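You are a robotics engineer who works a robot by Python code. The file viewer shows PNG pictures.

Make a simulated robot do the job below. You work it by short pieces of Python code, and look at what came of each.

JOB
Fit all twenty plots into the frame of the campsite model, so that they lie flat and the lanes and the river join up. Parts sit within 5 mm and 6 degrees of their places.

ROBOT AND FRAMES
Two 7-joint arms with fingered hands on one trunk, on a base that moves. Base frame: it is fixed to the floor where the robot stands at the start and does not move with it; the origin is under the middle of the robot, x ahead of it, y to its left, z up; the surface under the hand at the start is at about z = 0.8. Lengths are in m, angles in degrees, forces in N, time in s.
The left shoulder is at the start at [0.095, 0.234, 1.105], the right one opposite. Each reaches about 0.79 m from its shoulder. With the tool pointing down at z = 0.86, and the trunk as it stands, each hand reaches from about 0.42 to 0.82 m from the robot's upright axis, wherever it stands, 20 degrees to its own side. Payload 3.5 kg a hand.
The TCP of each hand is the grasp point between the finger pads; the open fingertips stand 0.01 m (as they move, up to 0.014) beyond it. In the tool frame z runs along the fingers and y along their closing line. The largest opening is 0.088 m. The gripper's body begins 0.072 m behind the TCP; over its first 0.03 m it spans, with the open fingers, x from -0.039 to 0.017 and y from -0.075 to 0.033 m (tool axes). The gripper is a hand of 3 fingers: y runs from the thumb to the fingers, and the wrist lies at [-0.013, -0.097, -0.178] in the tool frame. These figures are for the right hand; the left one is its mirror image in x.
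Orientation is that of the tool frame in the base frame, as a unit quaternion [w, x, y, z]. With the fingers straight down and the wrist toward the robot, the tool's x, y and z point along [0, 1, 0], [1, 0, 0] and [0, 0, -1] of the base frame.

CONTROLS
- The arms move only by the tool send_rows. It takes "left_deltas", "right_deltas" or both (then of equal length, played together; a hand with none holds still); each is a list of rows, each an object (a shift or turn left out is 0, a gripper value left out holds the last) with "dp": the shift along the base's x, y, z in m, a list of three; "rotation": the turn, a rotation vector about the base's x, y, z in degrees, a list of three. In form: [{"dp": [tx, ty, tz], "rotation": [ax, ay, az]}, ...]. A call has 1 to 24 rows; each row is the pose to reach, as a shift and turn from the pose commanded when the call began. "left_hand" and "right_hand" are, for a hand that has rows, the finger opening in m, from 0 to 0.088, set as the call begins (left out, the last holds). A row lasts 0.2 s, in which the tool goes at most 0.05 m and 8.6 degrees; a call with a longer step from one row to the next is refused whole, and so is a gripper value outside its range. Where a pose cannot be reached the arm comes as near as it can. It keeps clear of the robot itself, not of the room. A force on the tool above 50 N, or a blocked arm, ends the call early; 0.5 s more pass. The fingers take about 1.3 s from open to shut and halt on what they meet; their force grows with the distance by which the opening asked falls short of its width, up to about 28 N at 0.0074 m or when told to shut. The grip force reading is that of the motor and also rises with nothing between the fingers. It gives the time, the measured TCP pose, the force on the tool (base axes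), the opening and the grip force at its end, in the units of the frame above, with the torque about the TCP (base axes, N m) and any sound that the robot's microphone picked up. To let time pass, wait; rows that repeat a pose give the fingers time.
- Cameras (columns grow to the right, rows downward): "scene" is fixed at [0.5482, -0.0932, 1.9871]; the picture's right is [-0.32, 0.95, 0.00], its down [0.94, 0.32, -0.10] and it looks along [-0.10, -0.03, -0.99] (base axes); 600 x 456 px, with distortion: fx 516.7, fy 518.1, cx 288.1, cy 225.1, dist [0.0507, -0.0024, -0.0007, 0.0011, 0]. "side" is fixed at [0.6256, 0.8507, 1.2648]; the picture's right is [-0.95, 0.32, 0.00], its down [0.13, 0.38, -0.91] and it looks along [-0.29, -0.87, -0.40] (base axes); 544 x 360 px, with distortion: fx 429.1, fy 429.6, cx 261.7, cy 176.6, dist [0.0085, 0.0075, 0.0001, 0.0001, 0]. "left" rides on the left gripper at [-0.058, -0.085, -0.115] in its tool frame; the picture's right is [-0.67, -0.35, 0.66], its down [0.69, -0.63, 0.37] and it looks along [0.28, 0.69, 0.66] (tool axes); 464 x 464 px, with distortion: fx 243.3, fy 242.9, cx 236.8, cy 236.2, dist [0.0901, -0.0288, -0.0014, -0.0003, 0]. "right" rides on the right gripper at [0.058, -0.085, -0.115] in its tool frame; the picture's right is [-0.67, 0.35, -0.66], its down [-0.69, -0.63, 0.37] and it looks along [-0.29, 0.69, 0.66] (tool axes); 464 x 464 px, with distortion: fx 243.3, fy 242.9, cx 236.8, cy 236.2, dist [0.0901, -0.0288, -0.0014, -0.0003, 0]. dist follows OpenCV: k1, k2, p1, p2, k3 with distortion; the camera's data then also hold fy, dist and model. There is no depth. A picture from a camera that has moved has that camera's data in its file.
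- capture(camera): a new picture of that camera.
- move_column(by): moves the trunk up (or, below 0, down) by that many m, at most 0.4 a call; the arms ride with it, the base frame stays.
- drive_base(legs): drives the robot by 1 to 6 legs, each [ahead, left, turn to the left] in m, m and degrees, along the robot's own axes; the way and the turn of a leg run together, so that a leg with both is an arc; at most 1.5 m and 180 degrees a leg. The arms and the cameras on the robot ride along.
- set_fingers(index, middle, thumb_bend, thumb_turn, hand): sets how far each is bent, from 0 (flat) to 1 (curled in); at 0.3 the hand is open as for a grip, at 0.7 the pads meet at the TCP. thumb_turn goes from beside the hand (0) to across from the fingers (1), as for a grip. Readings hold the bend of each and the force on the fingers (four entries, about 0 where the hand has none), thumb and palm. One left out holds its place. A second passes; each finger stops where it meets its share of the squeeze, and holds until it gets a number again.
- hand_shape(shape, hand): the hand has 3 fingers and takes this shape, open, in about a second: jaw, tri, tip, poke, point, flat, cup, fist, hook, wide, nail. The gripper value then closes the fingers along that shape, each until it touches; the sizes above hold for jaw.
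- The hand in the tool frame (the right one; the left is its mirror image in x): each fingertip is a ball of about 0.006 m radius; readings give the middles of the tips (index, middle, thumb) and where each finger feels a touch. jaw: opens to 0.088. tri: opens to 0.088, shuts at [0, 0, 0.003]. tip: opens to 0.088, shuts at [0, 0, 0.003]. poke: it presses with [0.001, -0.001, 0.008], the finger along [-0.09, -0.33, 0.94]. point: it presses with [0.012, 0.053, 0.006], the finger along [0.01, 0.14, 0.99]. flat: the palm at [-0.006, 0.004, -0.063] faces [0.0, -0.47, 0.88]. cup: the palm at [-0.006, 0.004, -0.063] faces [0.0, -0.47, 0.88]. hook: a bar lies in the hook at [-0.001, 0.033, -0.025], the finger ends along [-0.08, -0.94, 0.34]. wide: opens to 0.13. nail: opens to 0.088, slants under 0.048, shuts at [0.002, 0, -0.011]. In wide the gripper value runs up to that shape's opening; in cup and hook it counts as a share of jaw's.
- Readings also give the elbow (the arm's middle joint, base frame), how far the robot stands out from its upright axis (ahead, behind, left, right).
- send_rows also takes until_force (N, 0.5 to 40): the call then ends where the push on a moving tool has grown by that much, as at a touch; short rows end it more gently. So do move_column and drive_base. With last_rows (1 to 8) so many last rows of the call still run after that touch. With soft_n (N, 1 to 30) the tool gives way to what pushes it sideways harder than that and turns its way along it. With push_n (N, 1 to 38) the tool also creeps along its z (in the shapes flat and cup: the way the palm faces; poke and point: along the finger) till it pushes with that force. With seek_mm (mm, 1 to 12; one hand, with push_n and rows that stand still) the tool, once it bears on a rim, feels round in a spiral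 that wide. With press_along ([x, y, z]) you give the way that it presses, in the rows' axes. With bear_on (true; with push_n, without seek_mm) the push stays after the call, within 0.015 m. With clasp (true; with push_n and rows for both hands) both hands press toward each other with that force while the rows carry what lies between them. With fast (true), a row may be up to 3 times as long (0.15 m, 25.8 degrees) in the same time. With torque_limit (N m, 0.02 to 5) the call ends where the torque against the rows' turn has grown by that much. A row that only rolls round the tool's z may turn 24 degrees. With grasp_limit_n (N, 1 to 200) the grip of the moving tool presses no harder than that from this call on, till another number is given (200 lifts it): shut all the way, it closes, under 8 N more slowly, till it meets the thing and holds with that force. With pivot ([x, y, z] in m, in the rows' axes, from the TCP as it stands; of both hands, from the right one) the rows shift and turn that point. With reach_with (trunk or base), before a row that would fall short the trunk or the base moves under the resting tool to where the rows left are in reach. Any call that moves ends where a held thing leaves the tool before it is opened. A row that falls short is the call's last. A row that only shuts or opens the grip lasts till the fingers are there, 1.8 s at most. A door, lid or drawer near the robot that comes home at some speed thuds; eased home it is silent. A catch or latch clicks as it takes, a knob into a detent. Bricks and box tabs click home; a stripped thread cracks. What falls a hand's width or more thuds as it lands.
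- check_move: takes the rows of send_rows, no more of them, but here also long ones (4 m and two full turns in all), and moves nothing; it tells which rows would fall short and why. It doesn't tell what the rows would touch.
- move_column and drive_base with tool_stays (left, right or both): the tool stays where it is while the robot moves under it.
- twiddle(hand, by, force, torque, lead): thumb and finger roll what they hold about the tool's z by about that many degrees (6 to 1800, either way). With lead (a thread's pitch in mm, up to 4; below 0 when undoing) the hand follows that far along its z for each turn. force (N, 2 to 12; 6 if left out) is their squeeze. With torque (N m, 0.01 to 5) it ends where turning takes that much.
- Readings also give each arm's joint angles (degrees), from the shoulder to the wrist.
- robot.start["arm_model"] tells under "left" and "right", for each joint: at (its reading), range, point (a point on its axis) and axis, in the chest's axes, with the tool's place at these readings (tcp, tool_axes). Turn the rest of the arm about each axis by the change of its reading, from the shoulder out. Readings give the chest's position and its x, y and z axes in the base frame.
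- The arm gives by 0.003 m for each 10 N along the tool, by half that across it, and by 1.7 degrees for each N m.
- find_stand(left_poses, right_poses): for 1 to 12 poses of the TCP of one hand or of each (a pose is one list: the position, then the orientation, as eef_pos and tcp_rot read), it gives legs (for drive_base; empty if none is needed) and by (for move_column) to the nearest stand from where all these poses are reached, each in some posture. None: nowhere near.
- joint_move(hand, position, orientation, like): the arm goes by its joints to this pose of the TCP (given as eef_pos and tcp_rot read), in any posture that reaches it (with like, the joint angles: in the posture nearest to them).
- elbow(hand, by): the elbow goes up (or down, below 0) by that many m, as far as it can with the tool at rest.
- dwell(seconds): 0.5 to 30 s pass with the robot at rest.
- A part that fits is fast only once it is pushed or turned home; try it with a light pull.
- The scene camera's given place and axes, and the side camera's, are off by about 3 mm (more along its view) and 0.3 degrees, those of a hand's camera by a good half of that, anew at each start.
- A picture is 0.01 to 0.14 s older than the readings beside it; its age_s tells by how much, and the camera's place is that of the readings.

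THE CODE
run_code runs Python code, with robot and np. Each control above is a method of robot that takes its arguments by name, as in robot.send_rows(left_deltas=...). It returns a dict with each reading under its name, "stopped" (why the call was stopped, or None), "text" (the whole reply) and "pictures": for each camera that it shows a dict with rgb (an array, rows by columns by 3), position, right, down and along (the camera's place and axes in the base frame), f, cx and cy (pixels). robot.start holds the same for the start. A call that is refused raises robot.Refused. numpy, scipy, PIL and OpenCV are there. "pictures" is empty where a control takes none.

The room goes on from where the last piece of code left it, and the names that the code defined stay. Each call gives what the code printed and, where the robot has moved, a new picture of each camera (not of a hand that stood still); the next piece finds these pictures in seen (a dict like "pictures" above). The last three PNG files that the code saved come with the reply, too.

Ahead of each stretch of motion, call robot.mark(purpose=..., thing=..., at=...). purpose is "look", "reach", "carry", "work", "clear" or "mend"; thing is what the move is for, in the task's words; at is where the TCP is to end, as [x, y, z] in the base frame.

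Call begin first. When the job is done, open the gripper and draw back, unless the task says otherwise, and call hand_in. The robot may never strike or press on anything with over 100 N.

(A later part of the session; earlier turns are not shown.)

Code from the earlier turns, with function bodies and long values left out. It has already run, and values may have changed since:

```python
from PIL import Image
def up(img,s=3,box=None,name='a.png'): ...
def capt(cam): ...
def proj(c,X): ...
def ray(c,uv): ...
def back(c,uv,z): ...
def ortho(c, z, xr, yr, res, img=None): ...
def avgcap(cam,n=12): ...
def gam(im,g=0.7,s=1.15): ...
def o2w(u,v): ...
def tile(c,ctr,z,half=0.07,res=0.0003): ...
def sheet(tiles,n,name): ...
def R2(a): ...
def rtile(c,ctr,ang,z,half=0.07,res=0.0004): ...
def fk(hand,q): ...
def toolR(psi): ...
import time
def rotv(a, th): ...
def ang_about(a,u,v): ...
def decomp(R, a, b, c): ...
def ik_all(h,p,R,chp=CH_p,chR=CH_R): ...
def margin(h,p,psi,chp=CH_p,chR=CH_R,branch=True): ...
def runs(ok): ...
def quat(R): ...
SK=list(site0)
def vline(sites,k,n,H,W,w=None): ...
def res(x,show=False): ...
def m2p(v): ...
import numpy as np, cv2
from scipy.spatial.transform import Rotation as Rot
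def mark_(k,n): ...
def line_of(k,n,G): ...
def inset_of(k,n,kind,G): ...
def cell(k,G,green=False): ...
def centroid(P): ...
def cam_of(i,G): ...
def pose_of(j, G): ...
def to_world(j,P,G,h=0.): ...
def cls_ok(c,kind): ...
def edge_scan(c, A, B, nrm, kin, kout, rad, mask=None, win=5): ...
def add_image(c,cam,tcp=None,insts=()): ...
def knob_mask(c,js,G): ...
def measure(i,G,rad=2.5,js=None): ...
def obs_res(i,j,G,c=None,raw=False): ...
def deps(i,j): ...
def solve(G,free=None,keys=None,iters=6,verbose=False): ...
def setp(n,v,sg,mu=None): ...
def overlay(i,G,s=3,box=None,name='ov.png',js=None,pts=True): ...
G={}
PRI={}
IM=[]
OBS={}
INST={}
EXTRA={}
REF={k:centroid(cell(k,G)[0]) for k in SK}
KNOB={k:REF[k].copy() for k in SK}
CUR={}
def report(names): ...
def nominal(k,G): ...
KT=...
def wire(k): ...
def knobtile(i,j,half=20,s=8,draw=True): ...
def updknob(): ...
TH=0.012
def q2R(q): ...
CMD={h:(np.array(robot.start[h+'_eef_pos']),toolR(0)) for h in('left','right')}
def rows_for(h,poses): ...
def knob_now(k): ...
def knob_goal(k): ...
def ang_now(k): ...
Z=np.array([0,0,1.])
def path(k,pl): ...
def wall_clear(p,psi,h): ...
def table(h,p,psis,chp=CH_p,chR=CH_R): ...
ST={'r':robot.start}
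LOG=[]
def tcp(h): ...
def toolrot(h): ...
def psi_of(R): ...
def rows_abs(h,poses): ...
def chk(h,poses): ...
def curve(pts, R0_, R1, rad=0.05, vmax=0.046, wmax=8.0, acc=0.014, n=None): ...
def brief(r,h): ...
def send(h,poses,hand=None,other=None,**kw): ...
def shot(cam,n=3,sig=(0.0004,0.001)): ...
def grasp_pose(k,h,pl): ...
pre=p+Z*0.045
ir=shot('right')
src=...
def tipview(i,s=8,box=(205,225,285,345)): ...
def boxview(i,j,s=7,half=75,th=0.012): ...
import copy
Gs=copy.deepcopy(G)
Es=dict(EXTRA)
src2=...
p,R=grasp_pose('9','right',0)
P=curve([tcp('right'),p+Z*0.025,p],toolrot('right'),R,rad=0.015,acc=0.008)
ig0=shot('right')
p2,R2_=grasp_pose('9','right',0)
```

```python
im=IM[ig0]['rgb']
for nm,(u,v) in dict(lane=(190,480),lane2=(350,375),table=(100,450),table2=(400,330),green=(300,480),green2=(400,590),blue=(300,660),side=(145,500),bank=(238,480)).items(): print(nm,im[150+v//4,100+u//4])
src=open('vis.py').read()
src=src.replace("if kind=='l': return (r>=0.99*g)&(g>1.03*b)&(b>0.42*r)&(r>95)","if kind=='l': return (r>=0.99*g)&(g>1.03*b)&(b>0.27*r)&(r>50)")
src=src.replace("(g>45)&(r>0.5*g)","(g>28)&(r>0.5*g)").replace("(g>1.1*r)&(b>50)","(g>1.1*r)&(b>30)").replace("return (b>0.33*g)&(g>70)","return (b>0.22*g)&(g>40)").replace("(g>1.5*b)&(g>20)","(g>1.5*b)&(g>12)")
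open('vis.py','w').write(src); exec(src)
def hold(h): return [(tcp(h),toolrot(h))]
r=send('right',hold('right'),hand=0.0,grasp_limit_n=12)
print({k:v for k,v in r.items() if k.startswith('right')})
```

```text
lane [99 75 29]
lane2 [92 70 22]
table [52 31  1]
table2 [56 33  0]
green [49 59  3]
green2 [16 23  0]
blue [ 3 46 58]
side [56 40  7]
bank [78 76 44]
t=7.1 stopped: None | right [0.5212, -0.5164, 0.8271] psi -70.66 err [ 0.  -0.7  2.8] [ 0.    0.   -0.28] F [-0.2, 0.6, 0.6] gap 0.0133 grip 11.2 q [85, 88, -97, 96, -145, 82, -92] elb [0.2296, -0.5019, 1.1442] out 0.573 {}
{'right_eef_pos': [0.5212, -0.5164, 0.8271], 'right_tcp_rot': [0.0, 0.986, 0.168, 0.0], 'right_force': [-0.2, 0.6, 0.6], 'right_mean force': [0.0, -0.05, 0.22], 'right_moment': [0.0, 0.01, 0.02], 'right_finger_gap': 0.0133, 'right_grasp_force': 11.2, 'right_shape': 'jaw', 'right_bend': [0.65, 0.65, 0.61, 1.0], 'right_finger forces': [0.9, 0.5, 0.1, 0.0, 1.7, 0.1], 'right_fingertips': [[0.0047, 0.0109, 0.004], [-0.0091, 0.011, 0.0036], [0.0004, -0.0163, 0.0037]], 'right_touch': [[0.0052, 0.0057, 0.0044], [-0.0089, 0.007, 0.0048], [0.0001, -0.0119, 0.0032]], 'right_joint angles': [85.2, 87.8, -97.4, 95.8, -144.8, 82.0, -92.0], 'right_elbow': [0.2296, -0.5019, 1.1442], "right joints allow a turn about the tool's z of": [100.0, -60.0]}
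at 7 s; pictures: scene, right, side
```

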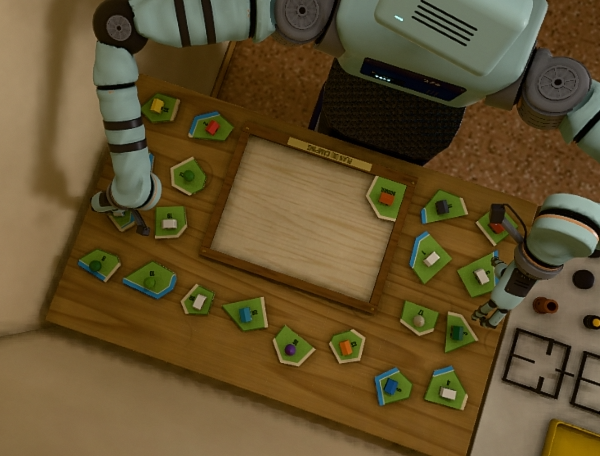

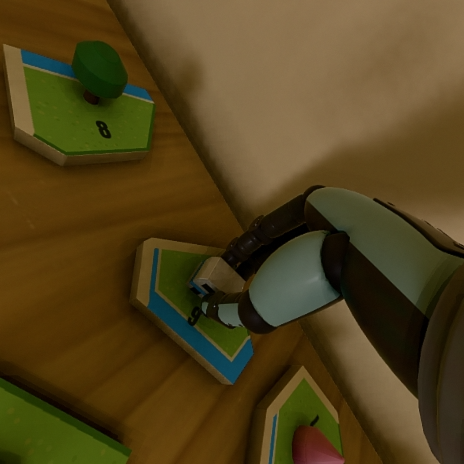

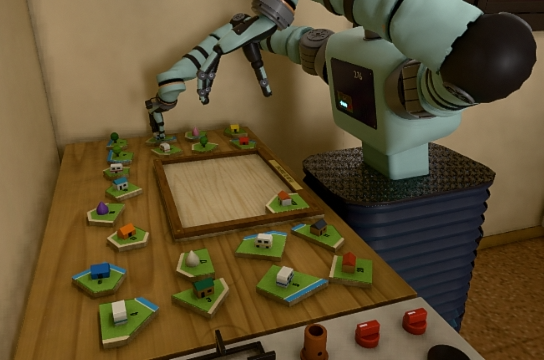

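```python
src3=r'''
NI=[0]; HELD={}
def camT(i):
    c=cam_of(i,G); return np.stack([c['right'],c['down'],c['along']],1),c['position']
def free_params(R,t):
    n=R[:,2]; ax=np.cross(Z,n); s=np.linalg.norm(ax); rv=ax/s*np.arcsin(s) if s>1e-9 else np.zeros(3)
    Y=Rot.from_rotvec(-rv).as_matrix()@R
    return np.array([t[0],t[1],np.arctan2(Y[1,0],Y[0,0]),t[2],rv[0],rv[1]])
def new_inst(k,lvl,p,sg):
    NI[0]+=1; j='%s_%d'%(k,NI[0]); INST[j]=dict(k=k,lvl=lvl); setp('p'+j,p,sg); CUR[k]=j; return j
def fit_inst(ims,j,rads=(5,3,1.5)):
    for rad in rads:
        for i in ims: measure(i,G,rad,js=[j])
        s=solve(G,free={'p'+j},keys=[(i,j) for i in ims],iters=4)
    rr=np.concatenate([obs_res(i,j,G,raw=True) for i in ims])
    return s['p'+j],len(rr)//2,(rr.std() if len(rr) else np.nan)
def fit_cam(i,rads=(3,1.5)):
    js=[j for j in IM[i]['insts'] if INST[j]['lvl']!='free']
    for rad in rads:
        measure(i,G,rad,js=js); s=solve(G,free={'i%d'%i},keys=[(i,j) for j in js],iters=3)
    rr=np.concatenate([obs_res(i,j,G,raw=True) for j in js])
    print('  cam',i,'corr',(G['i%d'%i]*1000).round(2),'sd',(s['i%d'%i]*1000).round(2),'n',len(rr)//2,'rms %.2f'%(rr.std() if len(rr) else np.nan))
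def in_tool(i,j):
    k=INST[j]['k']; e=G['i%d'%i]; Rt=Rot.from_rotvec(e[3:]).as_matrix()@IM[i]['R']
    return (to_world(j,KNOB[k],G)[0]-IM[i]['tcp']-e[:3])@Rt
def keep_rel(h,i,j):
    Rc,pc=camT(i); R,t=pose_of(j,G); HELD[h]=dict(k=INST[j]['k'],R=Rc.T@R,t=Rc.T@(t-pc),i=i,j=j)
def after_grip(h,k):
    old=CUR[k]; p=G['p'+old]; r=ST['r']; t=np.array(r[h+'_fingertips']); Rt=toolrot(h)
    mid=((t[0,1]+t[1,1])/2+t[2,1])/2; now=(knob_now(k)-tcp(h))@Rt
    sh=Rt@[0,mid-now[1],0]
    j=new_inst(k,'free',[p[0]+sh[0],p[1]+sh[1],p[2],G['zt'][0],0,0],[.003,.003,.06,.0002,.004,.004])
    i=shot(h); fit_cam(i); s,n,rms=fit_inst([i],j); keep_rel(h,i,j); q=G['p'+j]
    print('  held',k,'moved',((q[:2]-p[:2])*1000).round(1),'turn %.2f'%np.degrees(q[2]-p[2]),'dz %.2f'%((q[3]-G['zt'][0])*1000),'tilt',np.degrees(q[4:]).round(2),'sd',(s*1000).round(2),'n',n,'rms %.2f'%rms,'knob in tool',(in_tool(i,j)*1000).round(1))
    return i,j
def see_held(h,sg=(.001,.001,.03,.0003,.015,.015),rads=(4,2,1.5)):
    Hh=HELD[h]; k=Hh['k']; j=new_inst(k,'free',np.zeros(6),list(sg)); i=shot(h)
    def prior():
        Rc,pc=camT(i); setp('p'+j,free_params(Rc@Hh['R'],pc+Rc@Hh['t']),list(sg))
    prior(); fit_cam(i); prior(); p0=G['p'+j].copy()
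    s,n,rms=fit_inst([i],j,rads); q=G['p'+j]; keep_rel(h,i,j); nm=nominal(k,G)
    print('  held',k,'slip',((q-p0)*1000).round(1),'sd',(s*1000).round(2),'n',n,'rms %.2f'%rms)
    print('  off goal xy',((q[:2]-nm[:2])*1000).round(2),'yaw %.2f'%np.degrees(q[2]-nm[2]),'above seat %.2f'%((q[3]-G['zp'][0])*1000),'tilt',np.degrees(q[4:]).round(2))
    return i,j
def tcp_for(h,goal,z,level=True):
    # TCP pose that puts the held plot at goal (x,y,yaw) with its top at z
    Hh=HELD[h]; i=Hh['i']; R,t=pose_of(Hh['j'],G); Rg=Rot.from_euler('z',goal[2]).as_matrix()
    if not level: Rg=Rot.from_euler('z',goal[2]-G['p'+Hh['j']][2]).as_matrix()@R
    D=Rg@R.T; tg=np.array([goal[0],goal[1],z])
    return tg+D@(IM[i]['tcp']-t),D@IM[i]['R']
'''
open('act.py','w').write(src3); exec(src3)
for i in(ir,ig0): measure(i,G,1.5)
sd=solve(G,iters=3); updknob()
i,j=after_grip('right','9')
overlay(i,G,4,(100,170,340,420),'a.png')
```

```text
cam 7 corr [ 0.4  -0.2   0.55  0.06 -0.83 -0.29] sd [0.06 0.04 0.04 0.86 0.54 0.48] n 19 rms 0.07
  held 9 moved [-0.7  2. ] turn -0.53 dz -0.02 tilt [0.04 0.03] sd [0.08 0.1  2.85 0.16 3.85 2.99] n 6 rms 0.07 knob in tool [-2.  -3.6 15.3]
at 7 s; pictures: a.png
```

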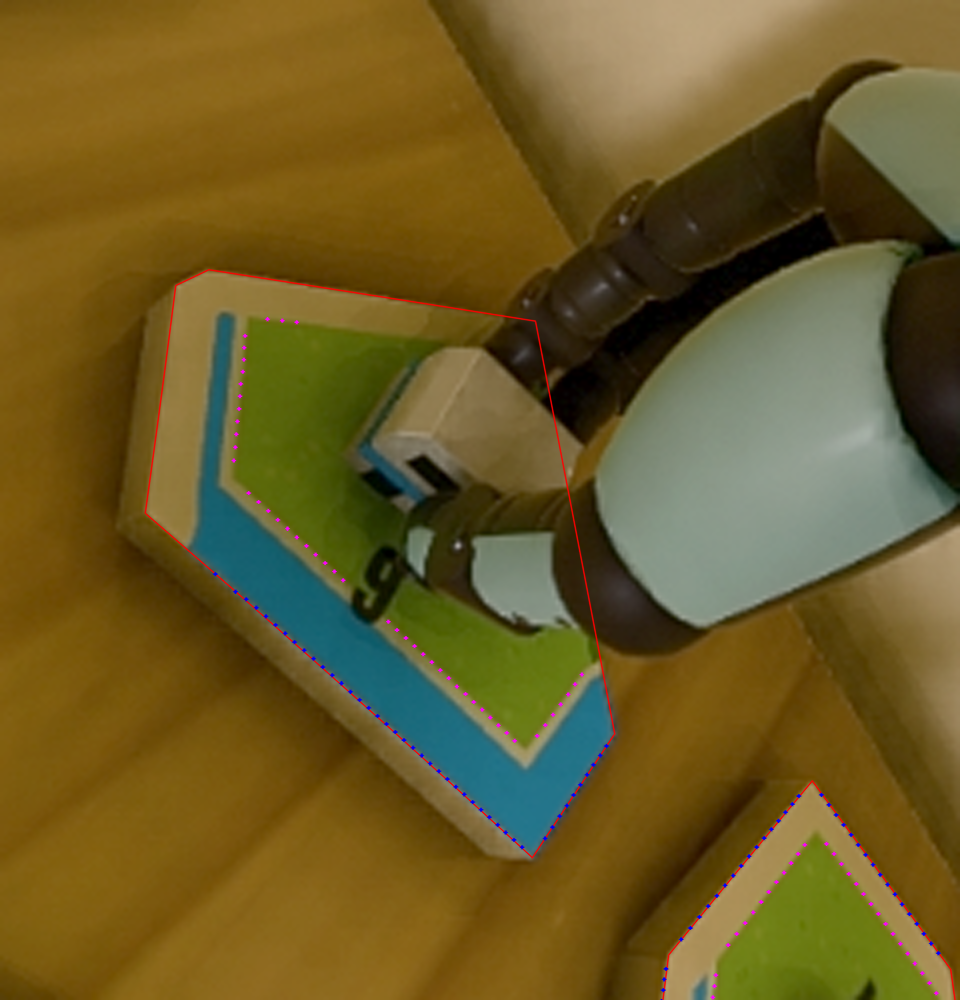

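```python
src=open('vis.py').read()
src=src.replace("or gm[m]<5: continue","or gm[m]<min(5,0.05*p[m-6].max()): continue")
open('vis.py','w').write(src); exec(src)
src3=open('act.py').read()+r'''
KH={'car':0.022,'house':0.026,'tent':0.021,'bell':0.029,'tree':0.036}
def dense(h,P,n=4):
    out=[]; a=(tcp(h),toolrot(h))
    for b in P:
        rv=Rot.from_matrix(b[1]@a[1].T).as_rotvec()
        out+=[(a[0]+(b[0]-a[0])*t,Rot.from_rotvec(rv*t).as_matrix()@a[1]) for t in np.linspace(0,1,n+1)[1:]]; a=b
    return out
def clearance(h,P,held=True,skip=(),op=0.04):
    # least distance of the carried plot and the fingertips to the other handles, and of the elbow's worst case to the right wall
    best=(9,None); k=HELD[h]['k'] if held else None
    if held:
        i=HELD[h]['i']; Q,_=cell(k,G); Ql=(to_world(HELD[h]['j'],Q,G,-TH)-IM[i]['tcp'])@IM[i]['R']
    for p,R in dense(h,P):
        tips=p+np.array([(0.005,op/2+0.006,0.004),(-0.009,op/2+0.006,0.004),(0,-op/2-0.006,0.004)])@R.T
        if held: W=Ql@R.T+p
        for o in SK:
            if o==k or o in skip or INST[CUR[o]]['lvl']=='free': continue
            c=knob_now(o); top=c[2]+KH[KT[o]]
            d=min(np.hypot(max(np.linalg.norm(t[:2]-c[:2])-0.015,0),max(t[2]-top,0))-0.006 for t in tips)
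            if held:
                e=-cv2.pointPolygonTest((W[:,:2]*1000).astype(np.float32),(float(c[0]*1000),float(c[1]*1000)),True)/1000
                d=min(d,np.hypot(max(e-0.015,0),max(W[:,2].min()-top,0)))
            if d<best[0]: best=(round(float(d),4),o)
    return best
def elbow_worst(P):
    r=ST['r']; chp=np.array(r['chest position']); chR=np.array(r['chest axes']).T; w=0
    for p,R in P:
        s=ik_all('right',p,R,chp,chR)
        if s is not None: w=min(w,s[1][:,1].min()-0.075)
    return round(w,3)
def carry_path(h,goal=None,hover=0.016,lift=0.062,rad=0.045):
    k=HELD[h]['k']; goal=nominal(k,G) if goal is None else goal
    p,R=tcp_for(h,goal,G['zp'][0]+hover,level=False); a=tcp(h); zc=a[2]+lift+0.008
    return curve([a,[a[0],a[1],zc],[p[0],p[1],zc],p],toolrot(h),R,rad=rad)
'''
open('act.py','w').write(src3); exec(src3)
P=carry_path('right'); print(len(P),clearance('right',P,op=0.018),elbow_worst(P),chk('right',P+[(P[-1][0]-Z*0.016,P[-1][1])]))
robot.mark(purpose='carry',thing='plot 9',at=(P[-1][0]-Z*0.016).round(4).tolist())
r=send('right',P,grasp_limit_n=18); print(r['right_finger forces'],r['right_fingertips'],r.get('right_touch'))
i,j=see_held('right')
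overlay(i,G,3,None,'a.png')
```

```text
Traceback (most recent call last):
  File "code25", line 42, in <module>
    P=carry_path('right'); print(len(P),clearance('right',P,op=0.018),elbow_worst(P),chk('right',P+[(P[-1][0]-Z*0.016,P[-1][1])]))
KeyError: 'right'
at 7 s; pictures: none, as the robot has not moved
```

```python
src3=open('act.py').read().replace("NI=[0]; HELD={}\n",""); open('act.py','w').write(src3)
NI[0]=5; measure(7,G,1.5); print(fit_inst([7],CUR['9'],(1.5,))); keep_rel('right',7,CUR['9'])
P=carry_path('right'); print(len(P),clearance('right',P,op=0.018),elbow_worst(P)); t=chk('right',P+[(P[-1][0]-Z*0.016,P[-1][1])]); print(t)
assert t.startswith('every') and elbow_worst(P)>-0.597
robot.mark(purpose='carry',thing='plot 9',at=(P[-1][0]-Z*0.016).round(4).tolist())
r=send('right',P,grasp_limit_n=18); print(r['right_finger forces'],r['right_fingertips'],r.get('right_touch'))
i,j=see_held('right')
overlay(i,G,3,None,'a.png')
```

```text
(array([7.95830916e-05, 1.02110535e-04, 2.85499510e-03, 1.58619321e-04,
       3.84985529e-03, 2.98680329e-03]), 6, np.float64(0.07245633502347439))
15 (0.0359, '19') -0.59
every row is in reach
t=11.3 stopped: None | right [0.4674, -0.1238, 0.8501] psi 0.49 err [-0.9 -0.5  2.1] [-0.    0.16 -0.16] F [-0.1, -0.7, -0.1] gap 0.0104 grip 18.0 q [97, 60, -95, 130, -163, 87, -102] elb [0.3421, -0.4048, 1.1379] out 0.475 {}
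[9.8, 6.7, 0.0, 0.1, 16.6, 0.0] [[0.0038, 0.0099, 0.0028], [-0.009, 0.0106, 0.0036], [-0.0007, -0.015, 0.003]] [[0.0037, 0.0068, 0.0028], [-0.0085, 0.0064, 0.0042], [-0.0004, -0.0111, 0.0029]]
  cam 8 corr [-0.25  0.96  0.5   1.11 -1.8   0.59] sd [0.13 0.19 0.14 0.55 0.69 0.59] n 26 rms 0.16
  held 9 slip [  1.2   0.3 -58.    0.1   7.2   9.1] sd [0.14 0.11 3.97 0.21 5.62 6.52] n 7 rms 0.08
  off goal xy [-0.55  2.74] yaw -2.93 above seat 15.61 tilt [0.57 0.59]
at 11 s; pictures: scene, right, side, a.png
```

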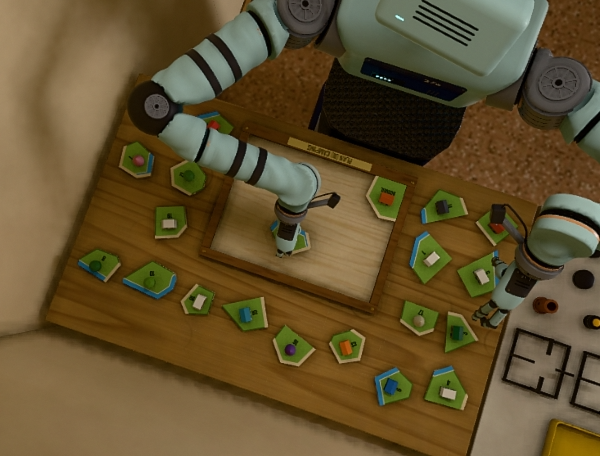

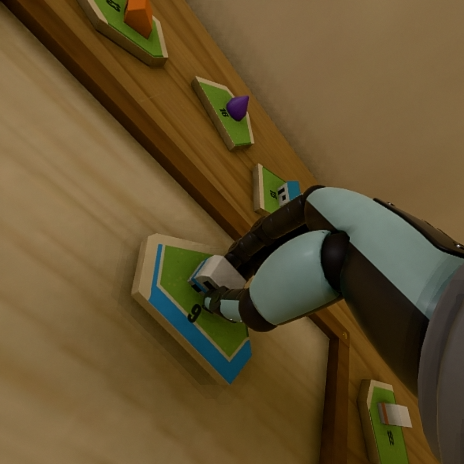

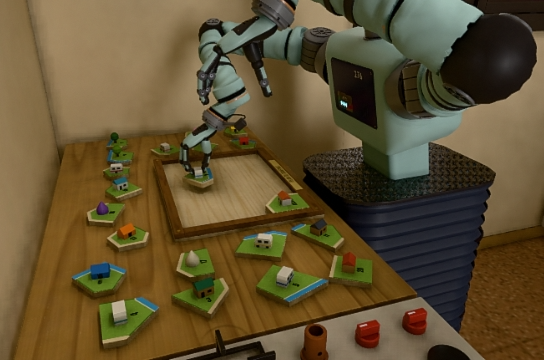

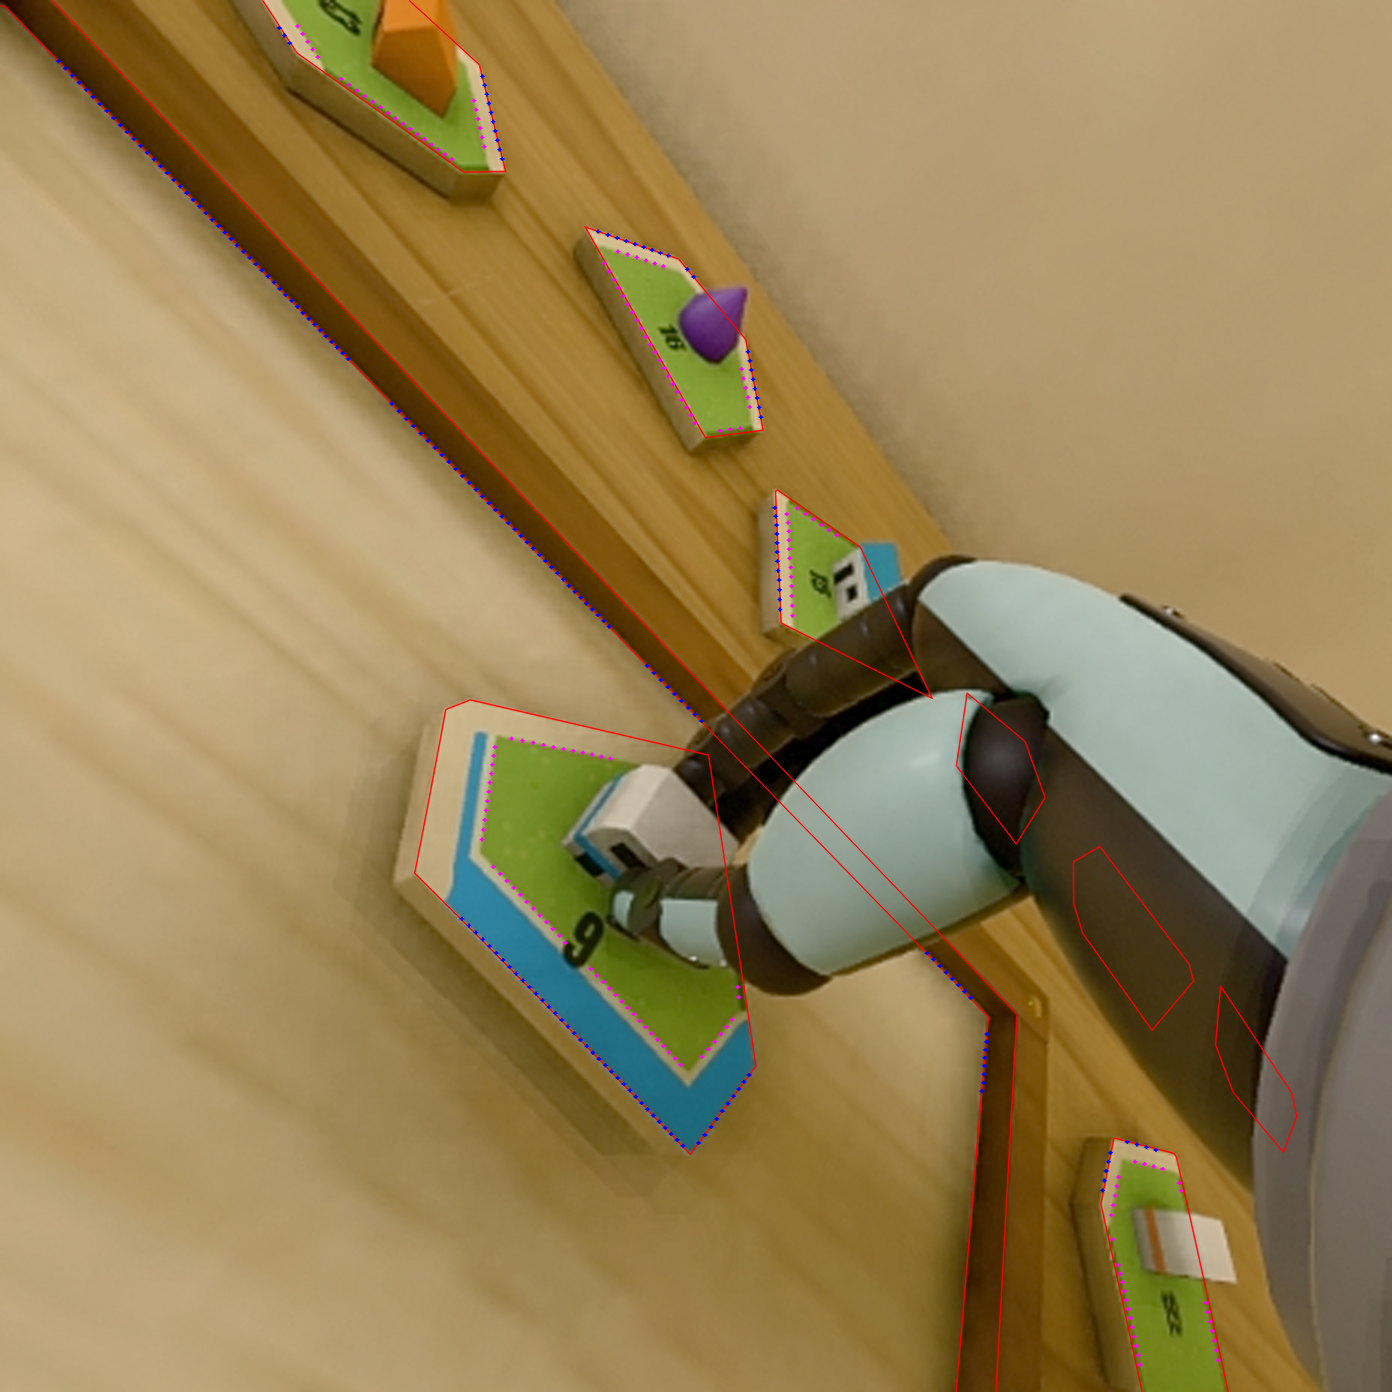

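```python
src3=open('act.py').read()
src3=src3.replace("HELD[h]=dict(k=INST[j]['k'],R=Rc.T@R,t=Rc.T@(t-pc),i=i,j=j)","HELD[h]=dict(k=INST[j]['k'],R=Rc.T@R,t=Rc.T@(t-pc),i=i,j=j); ch=CHAIN.setdefault(INST[j]['k'],[]); (ch.append((i,j)) if (i,j) not in ch else None)")
src3+=r'''
def gsolve(iters=2):
    keys=[q for q in OBS if INST[q[1]]['lvl']!='free']
    fr={n for n in G if not(n[0]=='p' and INST[n[1:]]['lvl']=='free')}
    s=solve(G,free=fr,keys=keys,iters=iters); sd.update(s); updknob()
    for h in list(HELD): refresh_held(h)
def refresh_held(h):
    k=HELD[h]['k']; prev=None
    for i,j in list(CHAIN[k]):
        if prev is None: PRI['p'+j][0][3]=G['zt'][0]
        else:
            Rc,pc=camT(i); PRI['p'+j]=(free_params(Rc@HELD[h]['R'],pc+Rc@HELD[h]['t']),PRI['p'+j][1])
        solve(G,free={'p'+j},keys=[(i,j)],iters=3); keep_rel(h,i,j); prev=j
def where(h):
    k=HELD[h]['k']; q=G['p'+HELD[h]['j']]; nm=nominal(k,G)
    print('  off goal xy',((q[:2]-nm[:2])*1000).round(2),'yaw %.2f'%np.degrees(q[2]-nm[2]),'above seat %.2f'%((q[3]-G['zp'][0])*1000),'tilt',np.degrees(q[4:]).round(2))
'''
open('act.py','w').write(src3); exec(src3)
CHAIN={'9':[(7,IM[7]['insts'][[INST[x]['k'] for x in IM[7]['insts']].index('9')]),(8,CUR['9'])]}
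print(CHAIN)
for i in(2,3):
    setp('i%d'%i,np.zeros(6),[0.0004]*3+[0.001]*3)
t0=time.time(); gsolve(3); print(time.time()-t0)
report(['H','W','g','gw','wl','wr','wh','zt','zp','zf','zr','F','cscene','cright','bright']+['i%d'%i for i in(2,3,4,6,7,8)])
where('right')
```

```text
{'9': [(7, '9_1'), (8, '9_6')]}
3.744591236114502
H [282.27] +- [0.53]
W [382.45] +- [0.67]
g [0.82] +- [0.14]
gw [0.4] +- [0.16]
wl [7.01] +- [0.09]
wr [11.34] +- [0.13]
wh [2.16] +- [0.06]
zt [812.51] +- [1.34]
zp [820.12] +- [1.4]
zf [808.78] +- [1.36]
zr [819.81] +- [1.43]
F [396.82 -98.76   0.68] +- [0.56 0.52 1.5 ]
cscene [ 0.06  0.64 -7.76  2.51 -2.   -2.07] +- [1.93 1.95 1.85 1.63 1.57 1.36]
cright [ 0.43  0.12 -1.2  -1.2   0.15 -2.13] +- [0.97 0.74 0.94 1.29 1.21 1.1 ]
bright [ 0.04  0.1  -0.09  0.   -0.12 -0.03  0.15 -0.05  0.   -0.04  0.11 -0.24
  0.    0.08] +- [0.08 0.11 0.08 0.09 0.12 0.07 0.08 0.12 0.15 0.14 0.11 0.1  0.15 0.11]
i2 [ 0.12  0.07 -0.07  0.04  0.11  0.09] +- [0.39 0.39 0.4  0.96 0.97 0.96]
i3 [-0.13 -0.43 -0.65 -0.92  0.61  0.08] +- [0.33 0.32 0.33 0.8  0.9  0.76]
i4 [-0.41  0.12 -0.09 -0.2   0.88  0.1 ] +- [0.24 0.24 0.22 0.93 0.76 0.66]
i6 [ 0.18 -0.06  0.32  0.19 -0.57 -0.13] +- [0.23 0.23 0.21 0.89 0.67 0.66]
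i7 [ 0.27 -0.16  0.32  0.14 -0.57 -0.19] +- [0.23 0.23 0.21 0.9  0.7  0.68]
i8 [-0.01  0.42  0.15  0.44 -0.5   0.21] +- [0.33 0.32 0.27 0.74 0.88 0.79]
  off goal xy [-0.52  2.9 ] yaw -2.97 above seat 15.49 tilt [0.51 0.62]
at 11 s; pictures: none, as the robot has not moved
```

```python
src3=open('act.py').read()+r'''
def lower(h,goal=None,press=0.0003,uf=6,level=None,zt=None):
    k=HELD[h]['k']; goal=nominal(k,G) if goal is None else goal; q=G['p'+HELD[h]['j']]
    if level is None: level=np.degrees(np.hypot(*q[4:]))>1.2
    zt=G['zp'][0]-press if zt is None else zt
    p,R=tcp_for(h,goal,zt,level=level); a=tcp(h); dz=a[2]-p[2]
    P=[(np.array([p[0],p[1],a[2]-dz*f]),R) for f in(0.12,0.45,0.78,0.94,1.0)]
    return send(h,P,until_force=uf)
'''
open('act.py','w').write(src3); exec(src3)
r=lower('right'); print(r['text'][:600])
i,j=see_held('right')
overlay(i,G,5,(100,200,300,420),'a.png')
```

```text
t=12.6 stopped: None | right [0.4667, -0.1253, 0.835] psi 3.73 err [-2.1  0.4  2.8] [-0.08  0.08  0.11] F [1.4, -0.3, 1.5] gap 0.0104 grip 18.7 q [94, 61, -96, 130, -165, 84, -103] elb [0.3367, -0.409, 1.1239] out 0.48 {}
clock: 12.6
left_eef_pos: [0.4558, 0.2228, 1.1118]
left_tcp_rot: [0.001, 0.706, 0.708, -0.002]
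left_force: [0.6, 0.1, 0.6]
left_moment: [0.03, -0.01, -0.02]
left_finger_gap: 0.088
left_grasp_force: 0.1
left_shape: jaw
left_bend: [0.3, 0.3, 0.3, 0.97]
left_finger forces: [0.0, 0.0, 0.0, 0.0, 0.0, 0.0]
left_fingertips: [[-0.0055, 0.0493, 0.0014], [0.0093, 0.0498, 0.0028], [0.0, -0.0501, 0.0014]]
left_joint angles: [97.0, 84.5, -45.4, 125.5, 124.3, -114.0, 102.6]
left_elbow: [0.2441, 0.4826, 1.1923]
right_eef_pos: [0.4667, -0.1253, 0.835]
right_tcp_rot: [0.0, 0.684, 0.73, -0.001]
right_force: [1.
  cam 9 corr [ 0.43  0.84 -1.81 -0.18  0.98  2.13] sd [0.14 0.18 0.13 0.49 0.65 0.59] n 24 rms 0.17
  held 9 slip [ -0.3  -1.6 115.3   0.2  -7.4  -9.6] sd [0.15 0.11 3.72 0.22 5.07 9.35] n 6 rms 0.13
  off goal xy [-1.68 -0.93] yaw 6.77 above seat 0.49 tilt [0.  0.1]
at 13 s; pictures: scene, right, side, a.png
```

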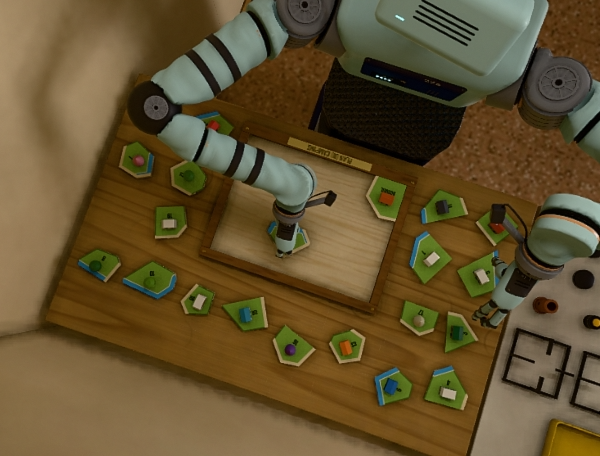

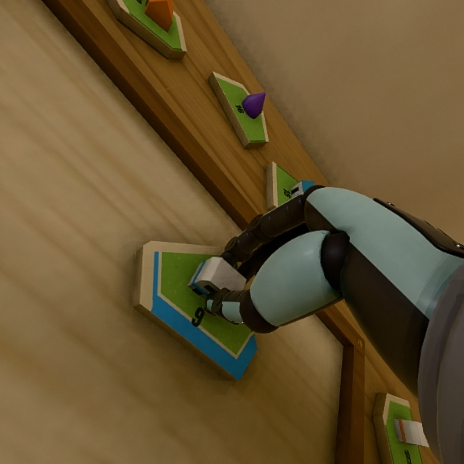

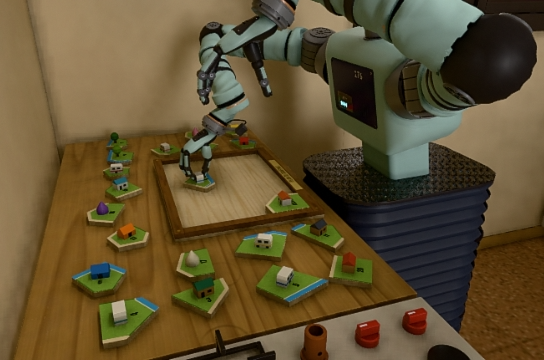

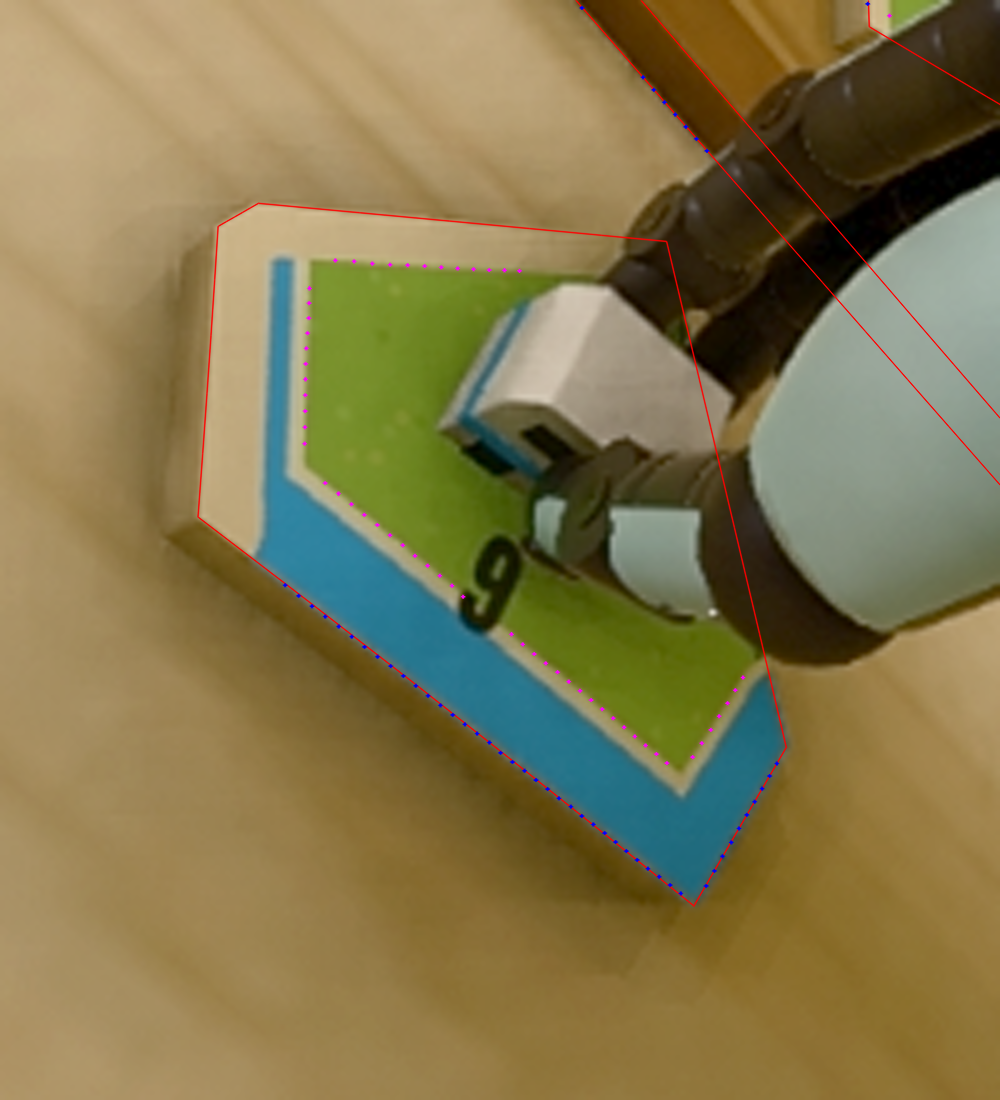

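```python
for l in LOG[-3:]:
    print({k:v for k,v in l.items() if k.startswith('right') and k[6:] in('finger forces','fingertips','touch','bend','finger_gap','grasp_force','moment','mean force')}, l['chest position'],l['chest axes'][0])
print(LOG[-1]['text'][600:])
sheet([cv2.resize(gam(IM[i]['rgb'],0.5)[230:350,160:280],None,fx=5,fy=5,interpolation=cv2.INTER_CUBIC) for i in(7,8,9)],3,'a.png')
```

```text
{'right_mean force': [0.0, -0.05, 0.22], 'right_moment': [0.0, 0.01, 0.02], 'right_finger_gap': 0.0133, 'right_grasp_force': 11.2, 'right_bend': [0.65, 0.65, 0.61, 1.0], 'right_finger forces': [0.9, 0.5, 0.1, 0.0, 1.7, 0.1], 'right_fingertips': [[0.0047, 0.0109, 0.004], [-0.0091, 0.011, 0.0036], [0.0004, -0.0163, 0.0037]], 'right_touch': [[0.0052, 0.0057, 0.0044], [-0.0089, 0.007, 0.0048], [0.0001, -0.0119, 0.0032]]} [0.0355, -0.0006, 1.097] [0.9787, 0.0001, -0.2051]
{'right_moment': [-0.01, 0.0, 0.0], 'right_finger_gap': 0.0104, 'right_grasp_force': 18.0, 'right_bend': [0.67, 0.66, 0.63, 1.0], 'right_finger forces': [9.8, 6.7, 0.0, 0.1, 16.6, 0.0], 'right_fingertips': [[0.0038, 0.0099, 0.0028], [-0.009, 0.0106, 0.0036], [-0.0007, -0.015, 0.003]], 'right_touch': [[0.0037, 0.0068, 0.0028], [-0.0085, 0.0064, 0.0042], [-0.0004, -0.0111, 0.0029]]} [0.035, 0.0016, 1.0973] [0.9789, -0.0001, -0.2045]
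{'right_moment': [0.02, 0.01, 0.0], 'right_finger_gap': 0.0104, 'right_grasp_force': 18.7, 'right_bend': [0.67, 0.66, 0.62, 1.0], 'right_finger forces': [9.2, 8.4, 0.0, 0.1, 17.3, 0.0], 'right_fingertips': [[0.0058, 0.0093, 0.0029], [-0.0097, 0.0101, 0.0039], [-0.0019, -0.0149, 0.0026]], 'right_touch': [[0.0056, 0.0068, 0.0028], [-0.0104, 0.0071, 0.004], [-0.0011, -0.011, 0.0016]]} [0.0348, 0.0016, 1.0974] [0.9789, -0.0001, -0.2043]
4, -0.3, 1.5]
right_moment: [0.02, 0.01, 0.0]
right_finger_gap: 0.0104
right_grasp_force: 18.7
right_shape: jaw
right_bend: [0.67, 0.66, 0.62, 1.0]
right_finger forces: [9.2, 8.4, 0.0, 0.1, 17.3, 0.0]
right_fingertips: [[0.0058, 0.0093, 0.0029], [-0.0097, 0.0101, 0.0039], [-0.0019, -0.0149, 0.0026]]
right_touch: [[0.0056, 0.0068, 0.0028], [-0.0104, 0.0071, 0.004], [-0.0011, -0.011, 0.0016]]
right_joint angles: [94.4, 60.7, -96.2, 129.6, -164.6, 83.7, -103.1]
right_elbow: [0.3367, -0.409, 1.1239]
right joints allow a turn about the tool's z of: [320.0, -50.0]
trunk travel left (down, up): [-0.175, 0.28]
robot x, y, heading: [0.0001, 0.0001, -0.2]
stands out: [0.519, 0.23, 0.546, 0.48]
chest position: [0.0348, 0.0016, 1.0974]
chest axes: [[0.9789, -0.0001, -0.2043], [0.0, 1.0, -0.0003], [0.2043, 0.0003, 0.9789]]
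at 13 s; pictures: a.png
```

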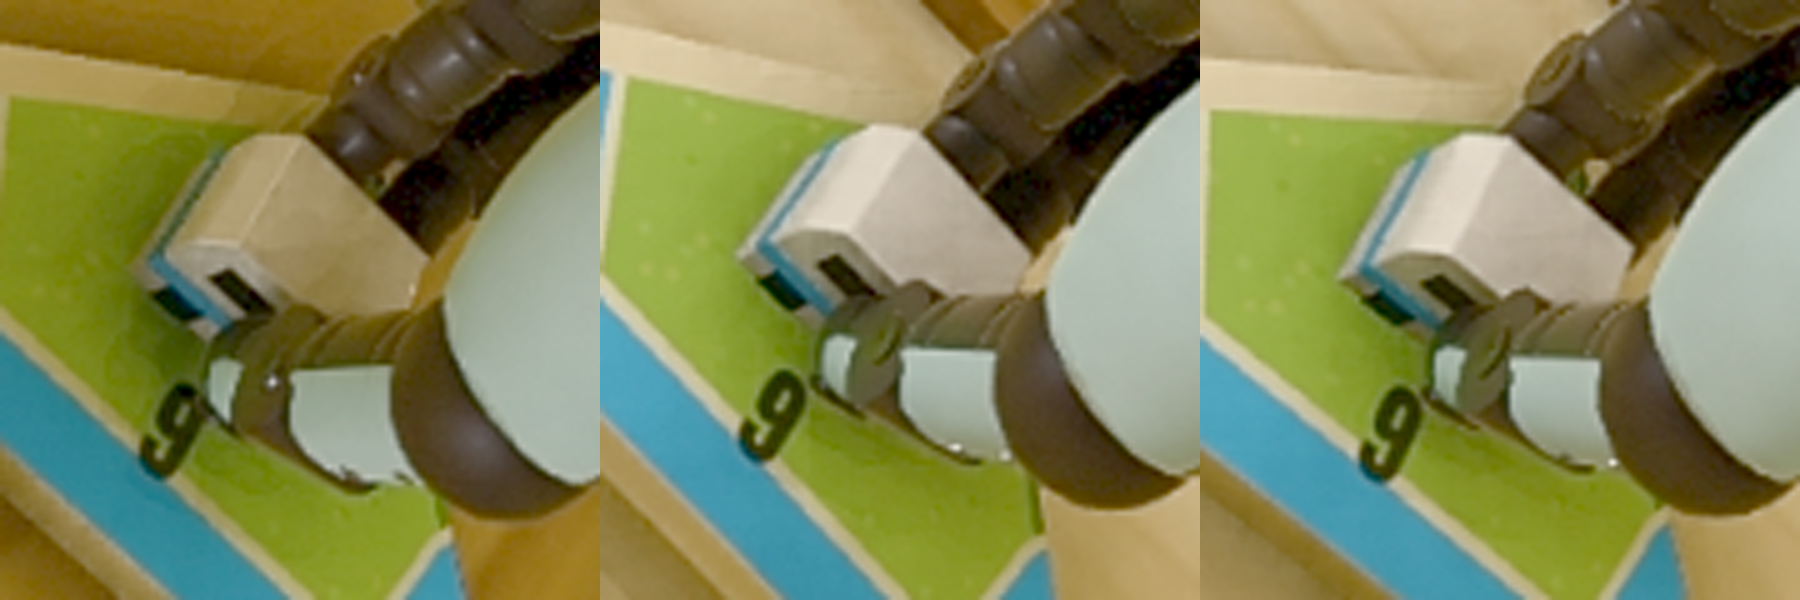

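```python
gsolve(2); where('right'); report(['F','zp','zf','cright','i8','i9'])
goal=nominal('9',G); q=G['p'+HELD['right']['j']]
goal_=goal.copy(); goal_[2]=goal[2]+np.radians(3.5)   # about half of the turn is expected to spring back
p,R=tcp_for('right',goal_,G['zp'][0]+0.0005,level=False)
r=send('right',[((p+tcp('right'))/2,Rot.from_matrix(np.array([R,toolrot('right')])).mean().as_matrix()),(p,R),(p,R)],grasp_limit_n=7)
def fing(h): r=ST['r']; print('  fingers',r[h+'_finger forces'],r[h+'_fingertips'],r.get(h+'_touch'))
fing('right')
i,j=see_held('right',sg=(.002,.002,.1,.0005,.015,.015),rads=(6,3,1.5))
overlay(i,G,5,(100,200,300,420),'a.png')
```

```text
off goal xy [-1.71 -0.74] yaw 6.81 above seat 0.72 tilt [0.02 0.09]
F [396.77 -99.27   1.  ] +- [0.53 0.49 1.46]
zp [820.59] +- [1.39]
zf [809.35] +- [1.34]
cright [ 0.61  0.03 -0.93 -1.49 -0.71 -3.02] +- [0.95 0.7  0.93 1.21 1.07 1.03]
i8 [-0.2   0.12  0.63  0.43 -0.9  -0.53] +- [0.27 0.28 0.24 0.7  0.81 0.74]
i9 [ 0.25  0.54 -1.31 -0.11  0.63  1.39] +- [0.28 0.28 0.24 0.67 0.8  0.73]
t=13.6 stopped: None | right [0.4689, -0.1256, 0.8341] psi 0.32 err [-1.7 -0.1  2.1] [-0.08  0.08  0.02] F [0.6, 0.3, 0.4] gap 0.0117 grip 7.3 q [95, 60, -96, 129, -165, 87, -101] elb [0.3437, -0.4026, 1.1265] out 0.474 {}
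  fingers [4.5, 3.6, 0.0, 0.0, 8.1, 0.1] [[0.005, 0.0117, 0.0028], [-0.0094, 0.0095, 0.0026], [0.0009, -0.0165, 0.0032]] [[0.0048, 0.0075, 0.003], [-0.0083, 0.0057, 0.0027], [0.0009, -0.0112, 0.0028]]
  cam 10 corr [-0.11 -0.2  -1.33  0.5   0.41  0.24] sd [0.13 0.18 0.13 0.53 0.66 0.6 ] n 24 rms 0.11
  held 9 slip [-1.000e-01  2.000e+00 -1.057e+02  1.000e-01  3.700e+00 -7.100e+00] sd [0.16 0.12 4.33 0.25 6.31 6.93] n 7 rms 0.10
  off goal xy [0.13 2.18] yaw -2.59 above seat 0.96 tilt [ 0.23 -0.23]
at 14 s; pictures: scene, right, side, a.png
```

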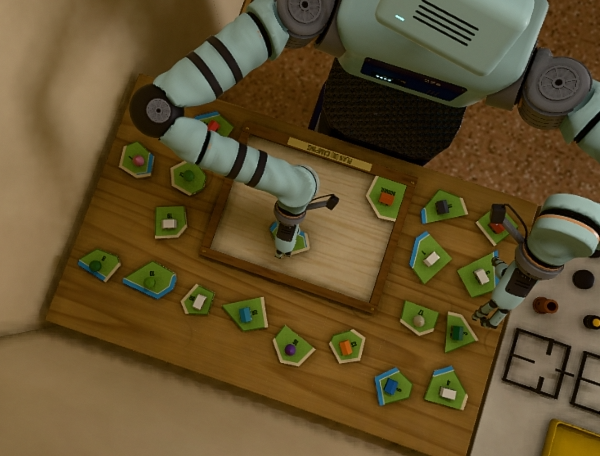

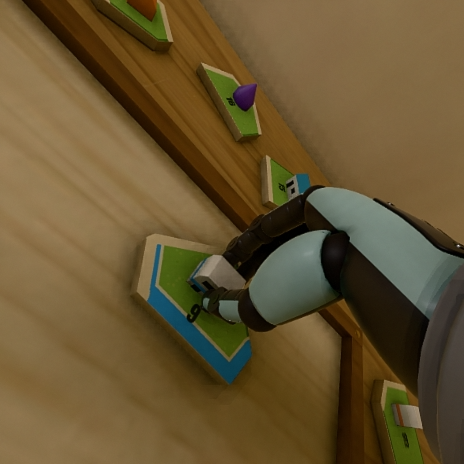

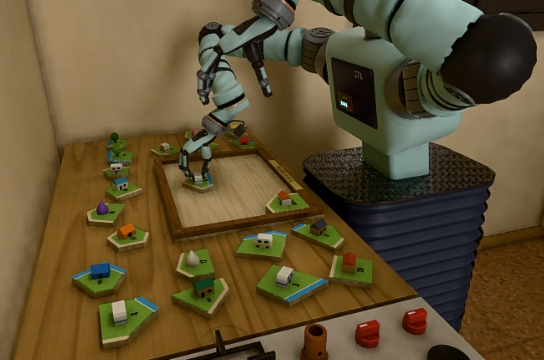

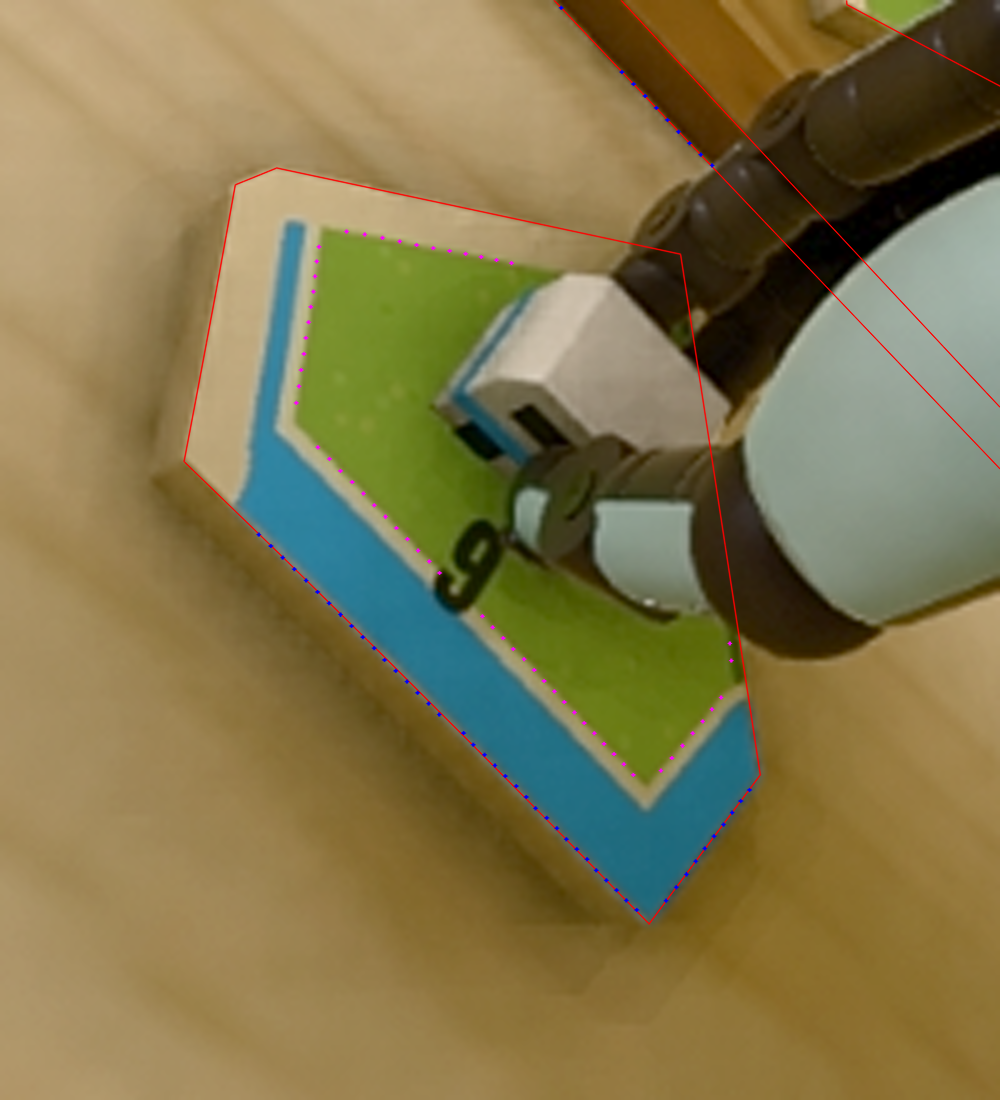

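```python
for i_ in range(len(IM)):
    if 'i%d'%i_ in G: PRI['i%d'%i_]=(np.zeros(6),[0.0008]*3+[0.0015]*3)
src2=open('mot.py').read().replace("sig=(0.0004,0.001)","sig=(0.0008,0.0015)"); open('mot.py','w').write(src2); exec(src2)
gsolve(3); where('right'); report(['H','W','g','F','zt','zp','zf','cright']+['i%d'%i for i in(2,3,4,6,7,8,9,10)])
def nudge(h,goal=None,z=None,n=2):
    k=HELD[h]['k']; goal=nominal(k,G) if goal is None else goal
    p,R=tcp_for(h,goal,G['zp'][0]-0.0002 if z is None else z,level=False); a,Ra=tcp(h),toolrot(h); rv=Rot.from_matrix(R@Ra.T).as_rotvec()
    return send(h,[(a+(p-a)*t,Rot.from_rotvec(rv*t).as_matrix()@Ra) for t in np.linspace(0,1,n+1)[1:]])
r=nudge('right'); fing('right')
i,j=see_held('right',sg=(.002,.002,.1,.0005,.015,.015),rads=(6,3,1.5))
```

```text
off goal xy [0.25 2.08] yaw -2.60 above seat 0.68 tilt [ 0.2  -0.24]
H [281.45] +- [0.6]
W [381.24] +- [0.78]
g [0.84] +- [0.14]
F [396.49 -99.75   0.7 ] +- [0.66 0.64 1.5 ]
zt [813.54] +- [1.39]
zp [821.13] +- [1.45]
zf [809.89] +- [1.41]
cright [ 0.87  0.69 -0.98 -1.48 -0.24 -2.54] +- [1.02 0.82 1.   1.28 1.2  1.12]
i2 [ 0.43  0.03 -0.29  0.07  0.3   0.17] +- [0.76 0.76 0.77 1.37 1.41 1.37]
i3 [-0.4  -0.65 -0.83 -1.07  0.63 -0.25] +- [0.51 0.47 0.51 1.03 1.27 0.88]
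i4 [-0.46  0.12  0.45 -0.36  0.94 -0.04] +- [0.45 0.46 0.35 1.33 1.   0.89]
i6 [ 0.11 -0.03  1.02  0.31 -0.75 -0.16] +- [0.45 0.45 0.34 1.21 0.85 0.89]
i7 [ 0.2  -0.12  1.03  0.27 -0.75 -0.22] +- [0.45 0.45 0.34 1.23 0.9  0.92]
i8 [-0.17  0.22  0.86  0.31 -0.8  -0.58] +- [0.42 0.44 0.36 0.93 1.05 0.97]
i9 [ 0.39  0.68 -1.19 -0.6   0.39  1.21] +- [0.44 0.45 0.36 0.85 1.01 0.94]
i10 [ 0.02 -0.19 -1.19  0.28  0.19  0.3 ] +- [0.43 0.44 0.36 0.91 1.04 0.98]
t=14.3 stopped: None | right [0.4685, -0.127, 0.8352] psi 2.75 err [-1.9  0.1  4.1] [-0.17  0.16 -0.15] F [-0.1, 0.4, 0.8] gap 0.0126 grip 7.2 q [94, 61, -96, 129, -164, 84, -103] elb [0.3396, -0.4067, 1.1278] out 0.479 {}
  fingers [4.3, 3.5, 0.1, 0.0, 7.7, 0.0] [[0.005, 0.0117, 0.0028], [-0.0104, 0.0099, 0.003], [0.0013, -0.0155, 0.0033]] [[0.0056, 0.0074, 0.0029], [-0.0086, 0.0057, 0.0027], [0.0001, -0.0108, 0.0033]]
  cam 11 corr [ 0.07 -0.49  0.45  0.04  0.37  0.89] sd [0.15 0.23 0.15 0.68 0.81 0.77] n 24 rms 0.33
  held 9 slip [  0.1   0.3 -23.1   0.2   1.3  -7.1] sd [0.16 0.11 4.59 0.25 6.37 6.88] n 7 rms 0.14
  off goal xy [0.14 0.31] yaw -1.51 above seat 0.67 tilt [ 0.23 -0.57]
at 14 s; pictures: scene, side
```

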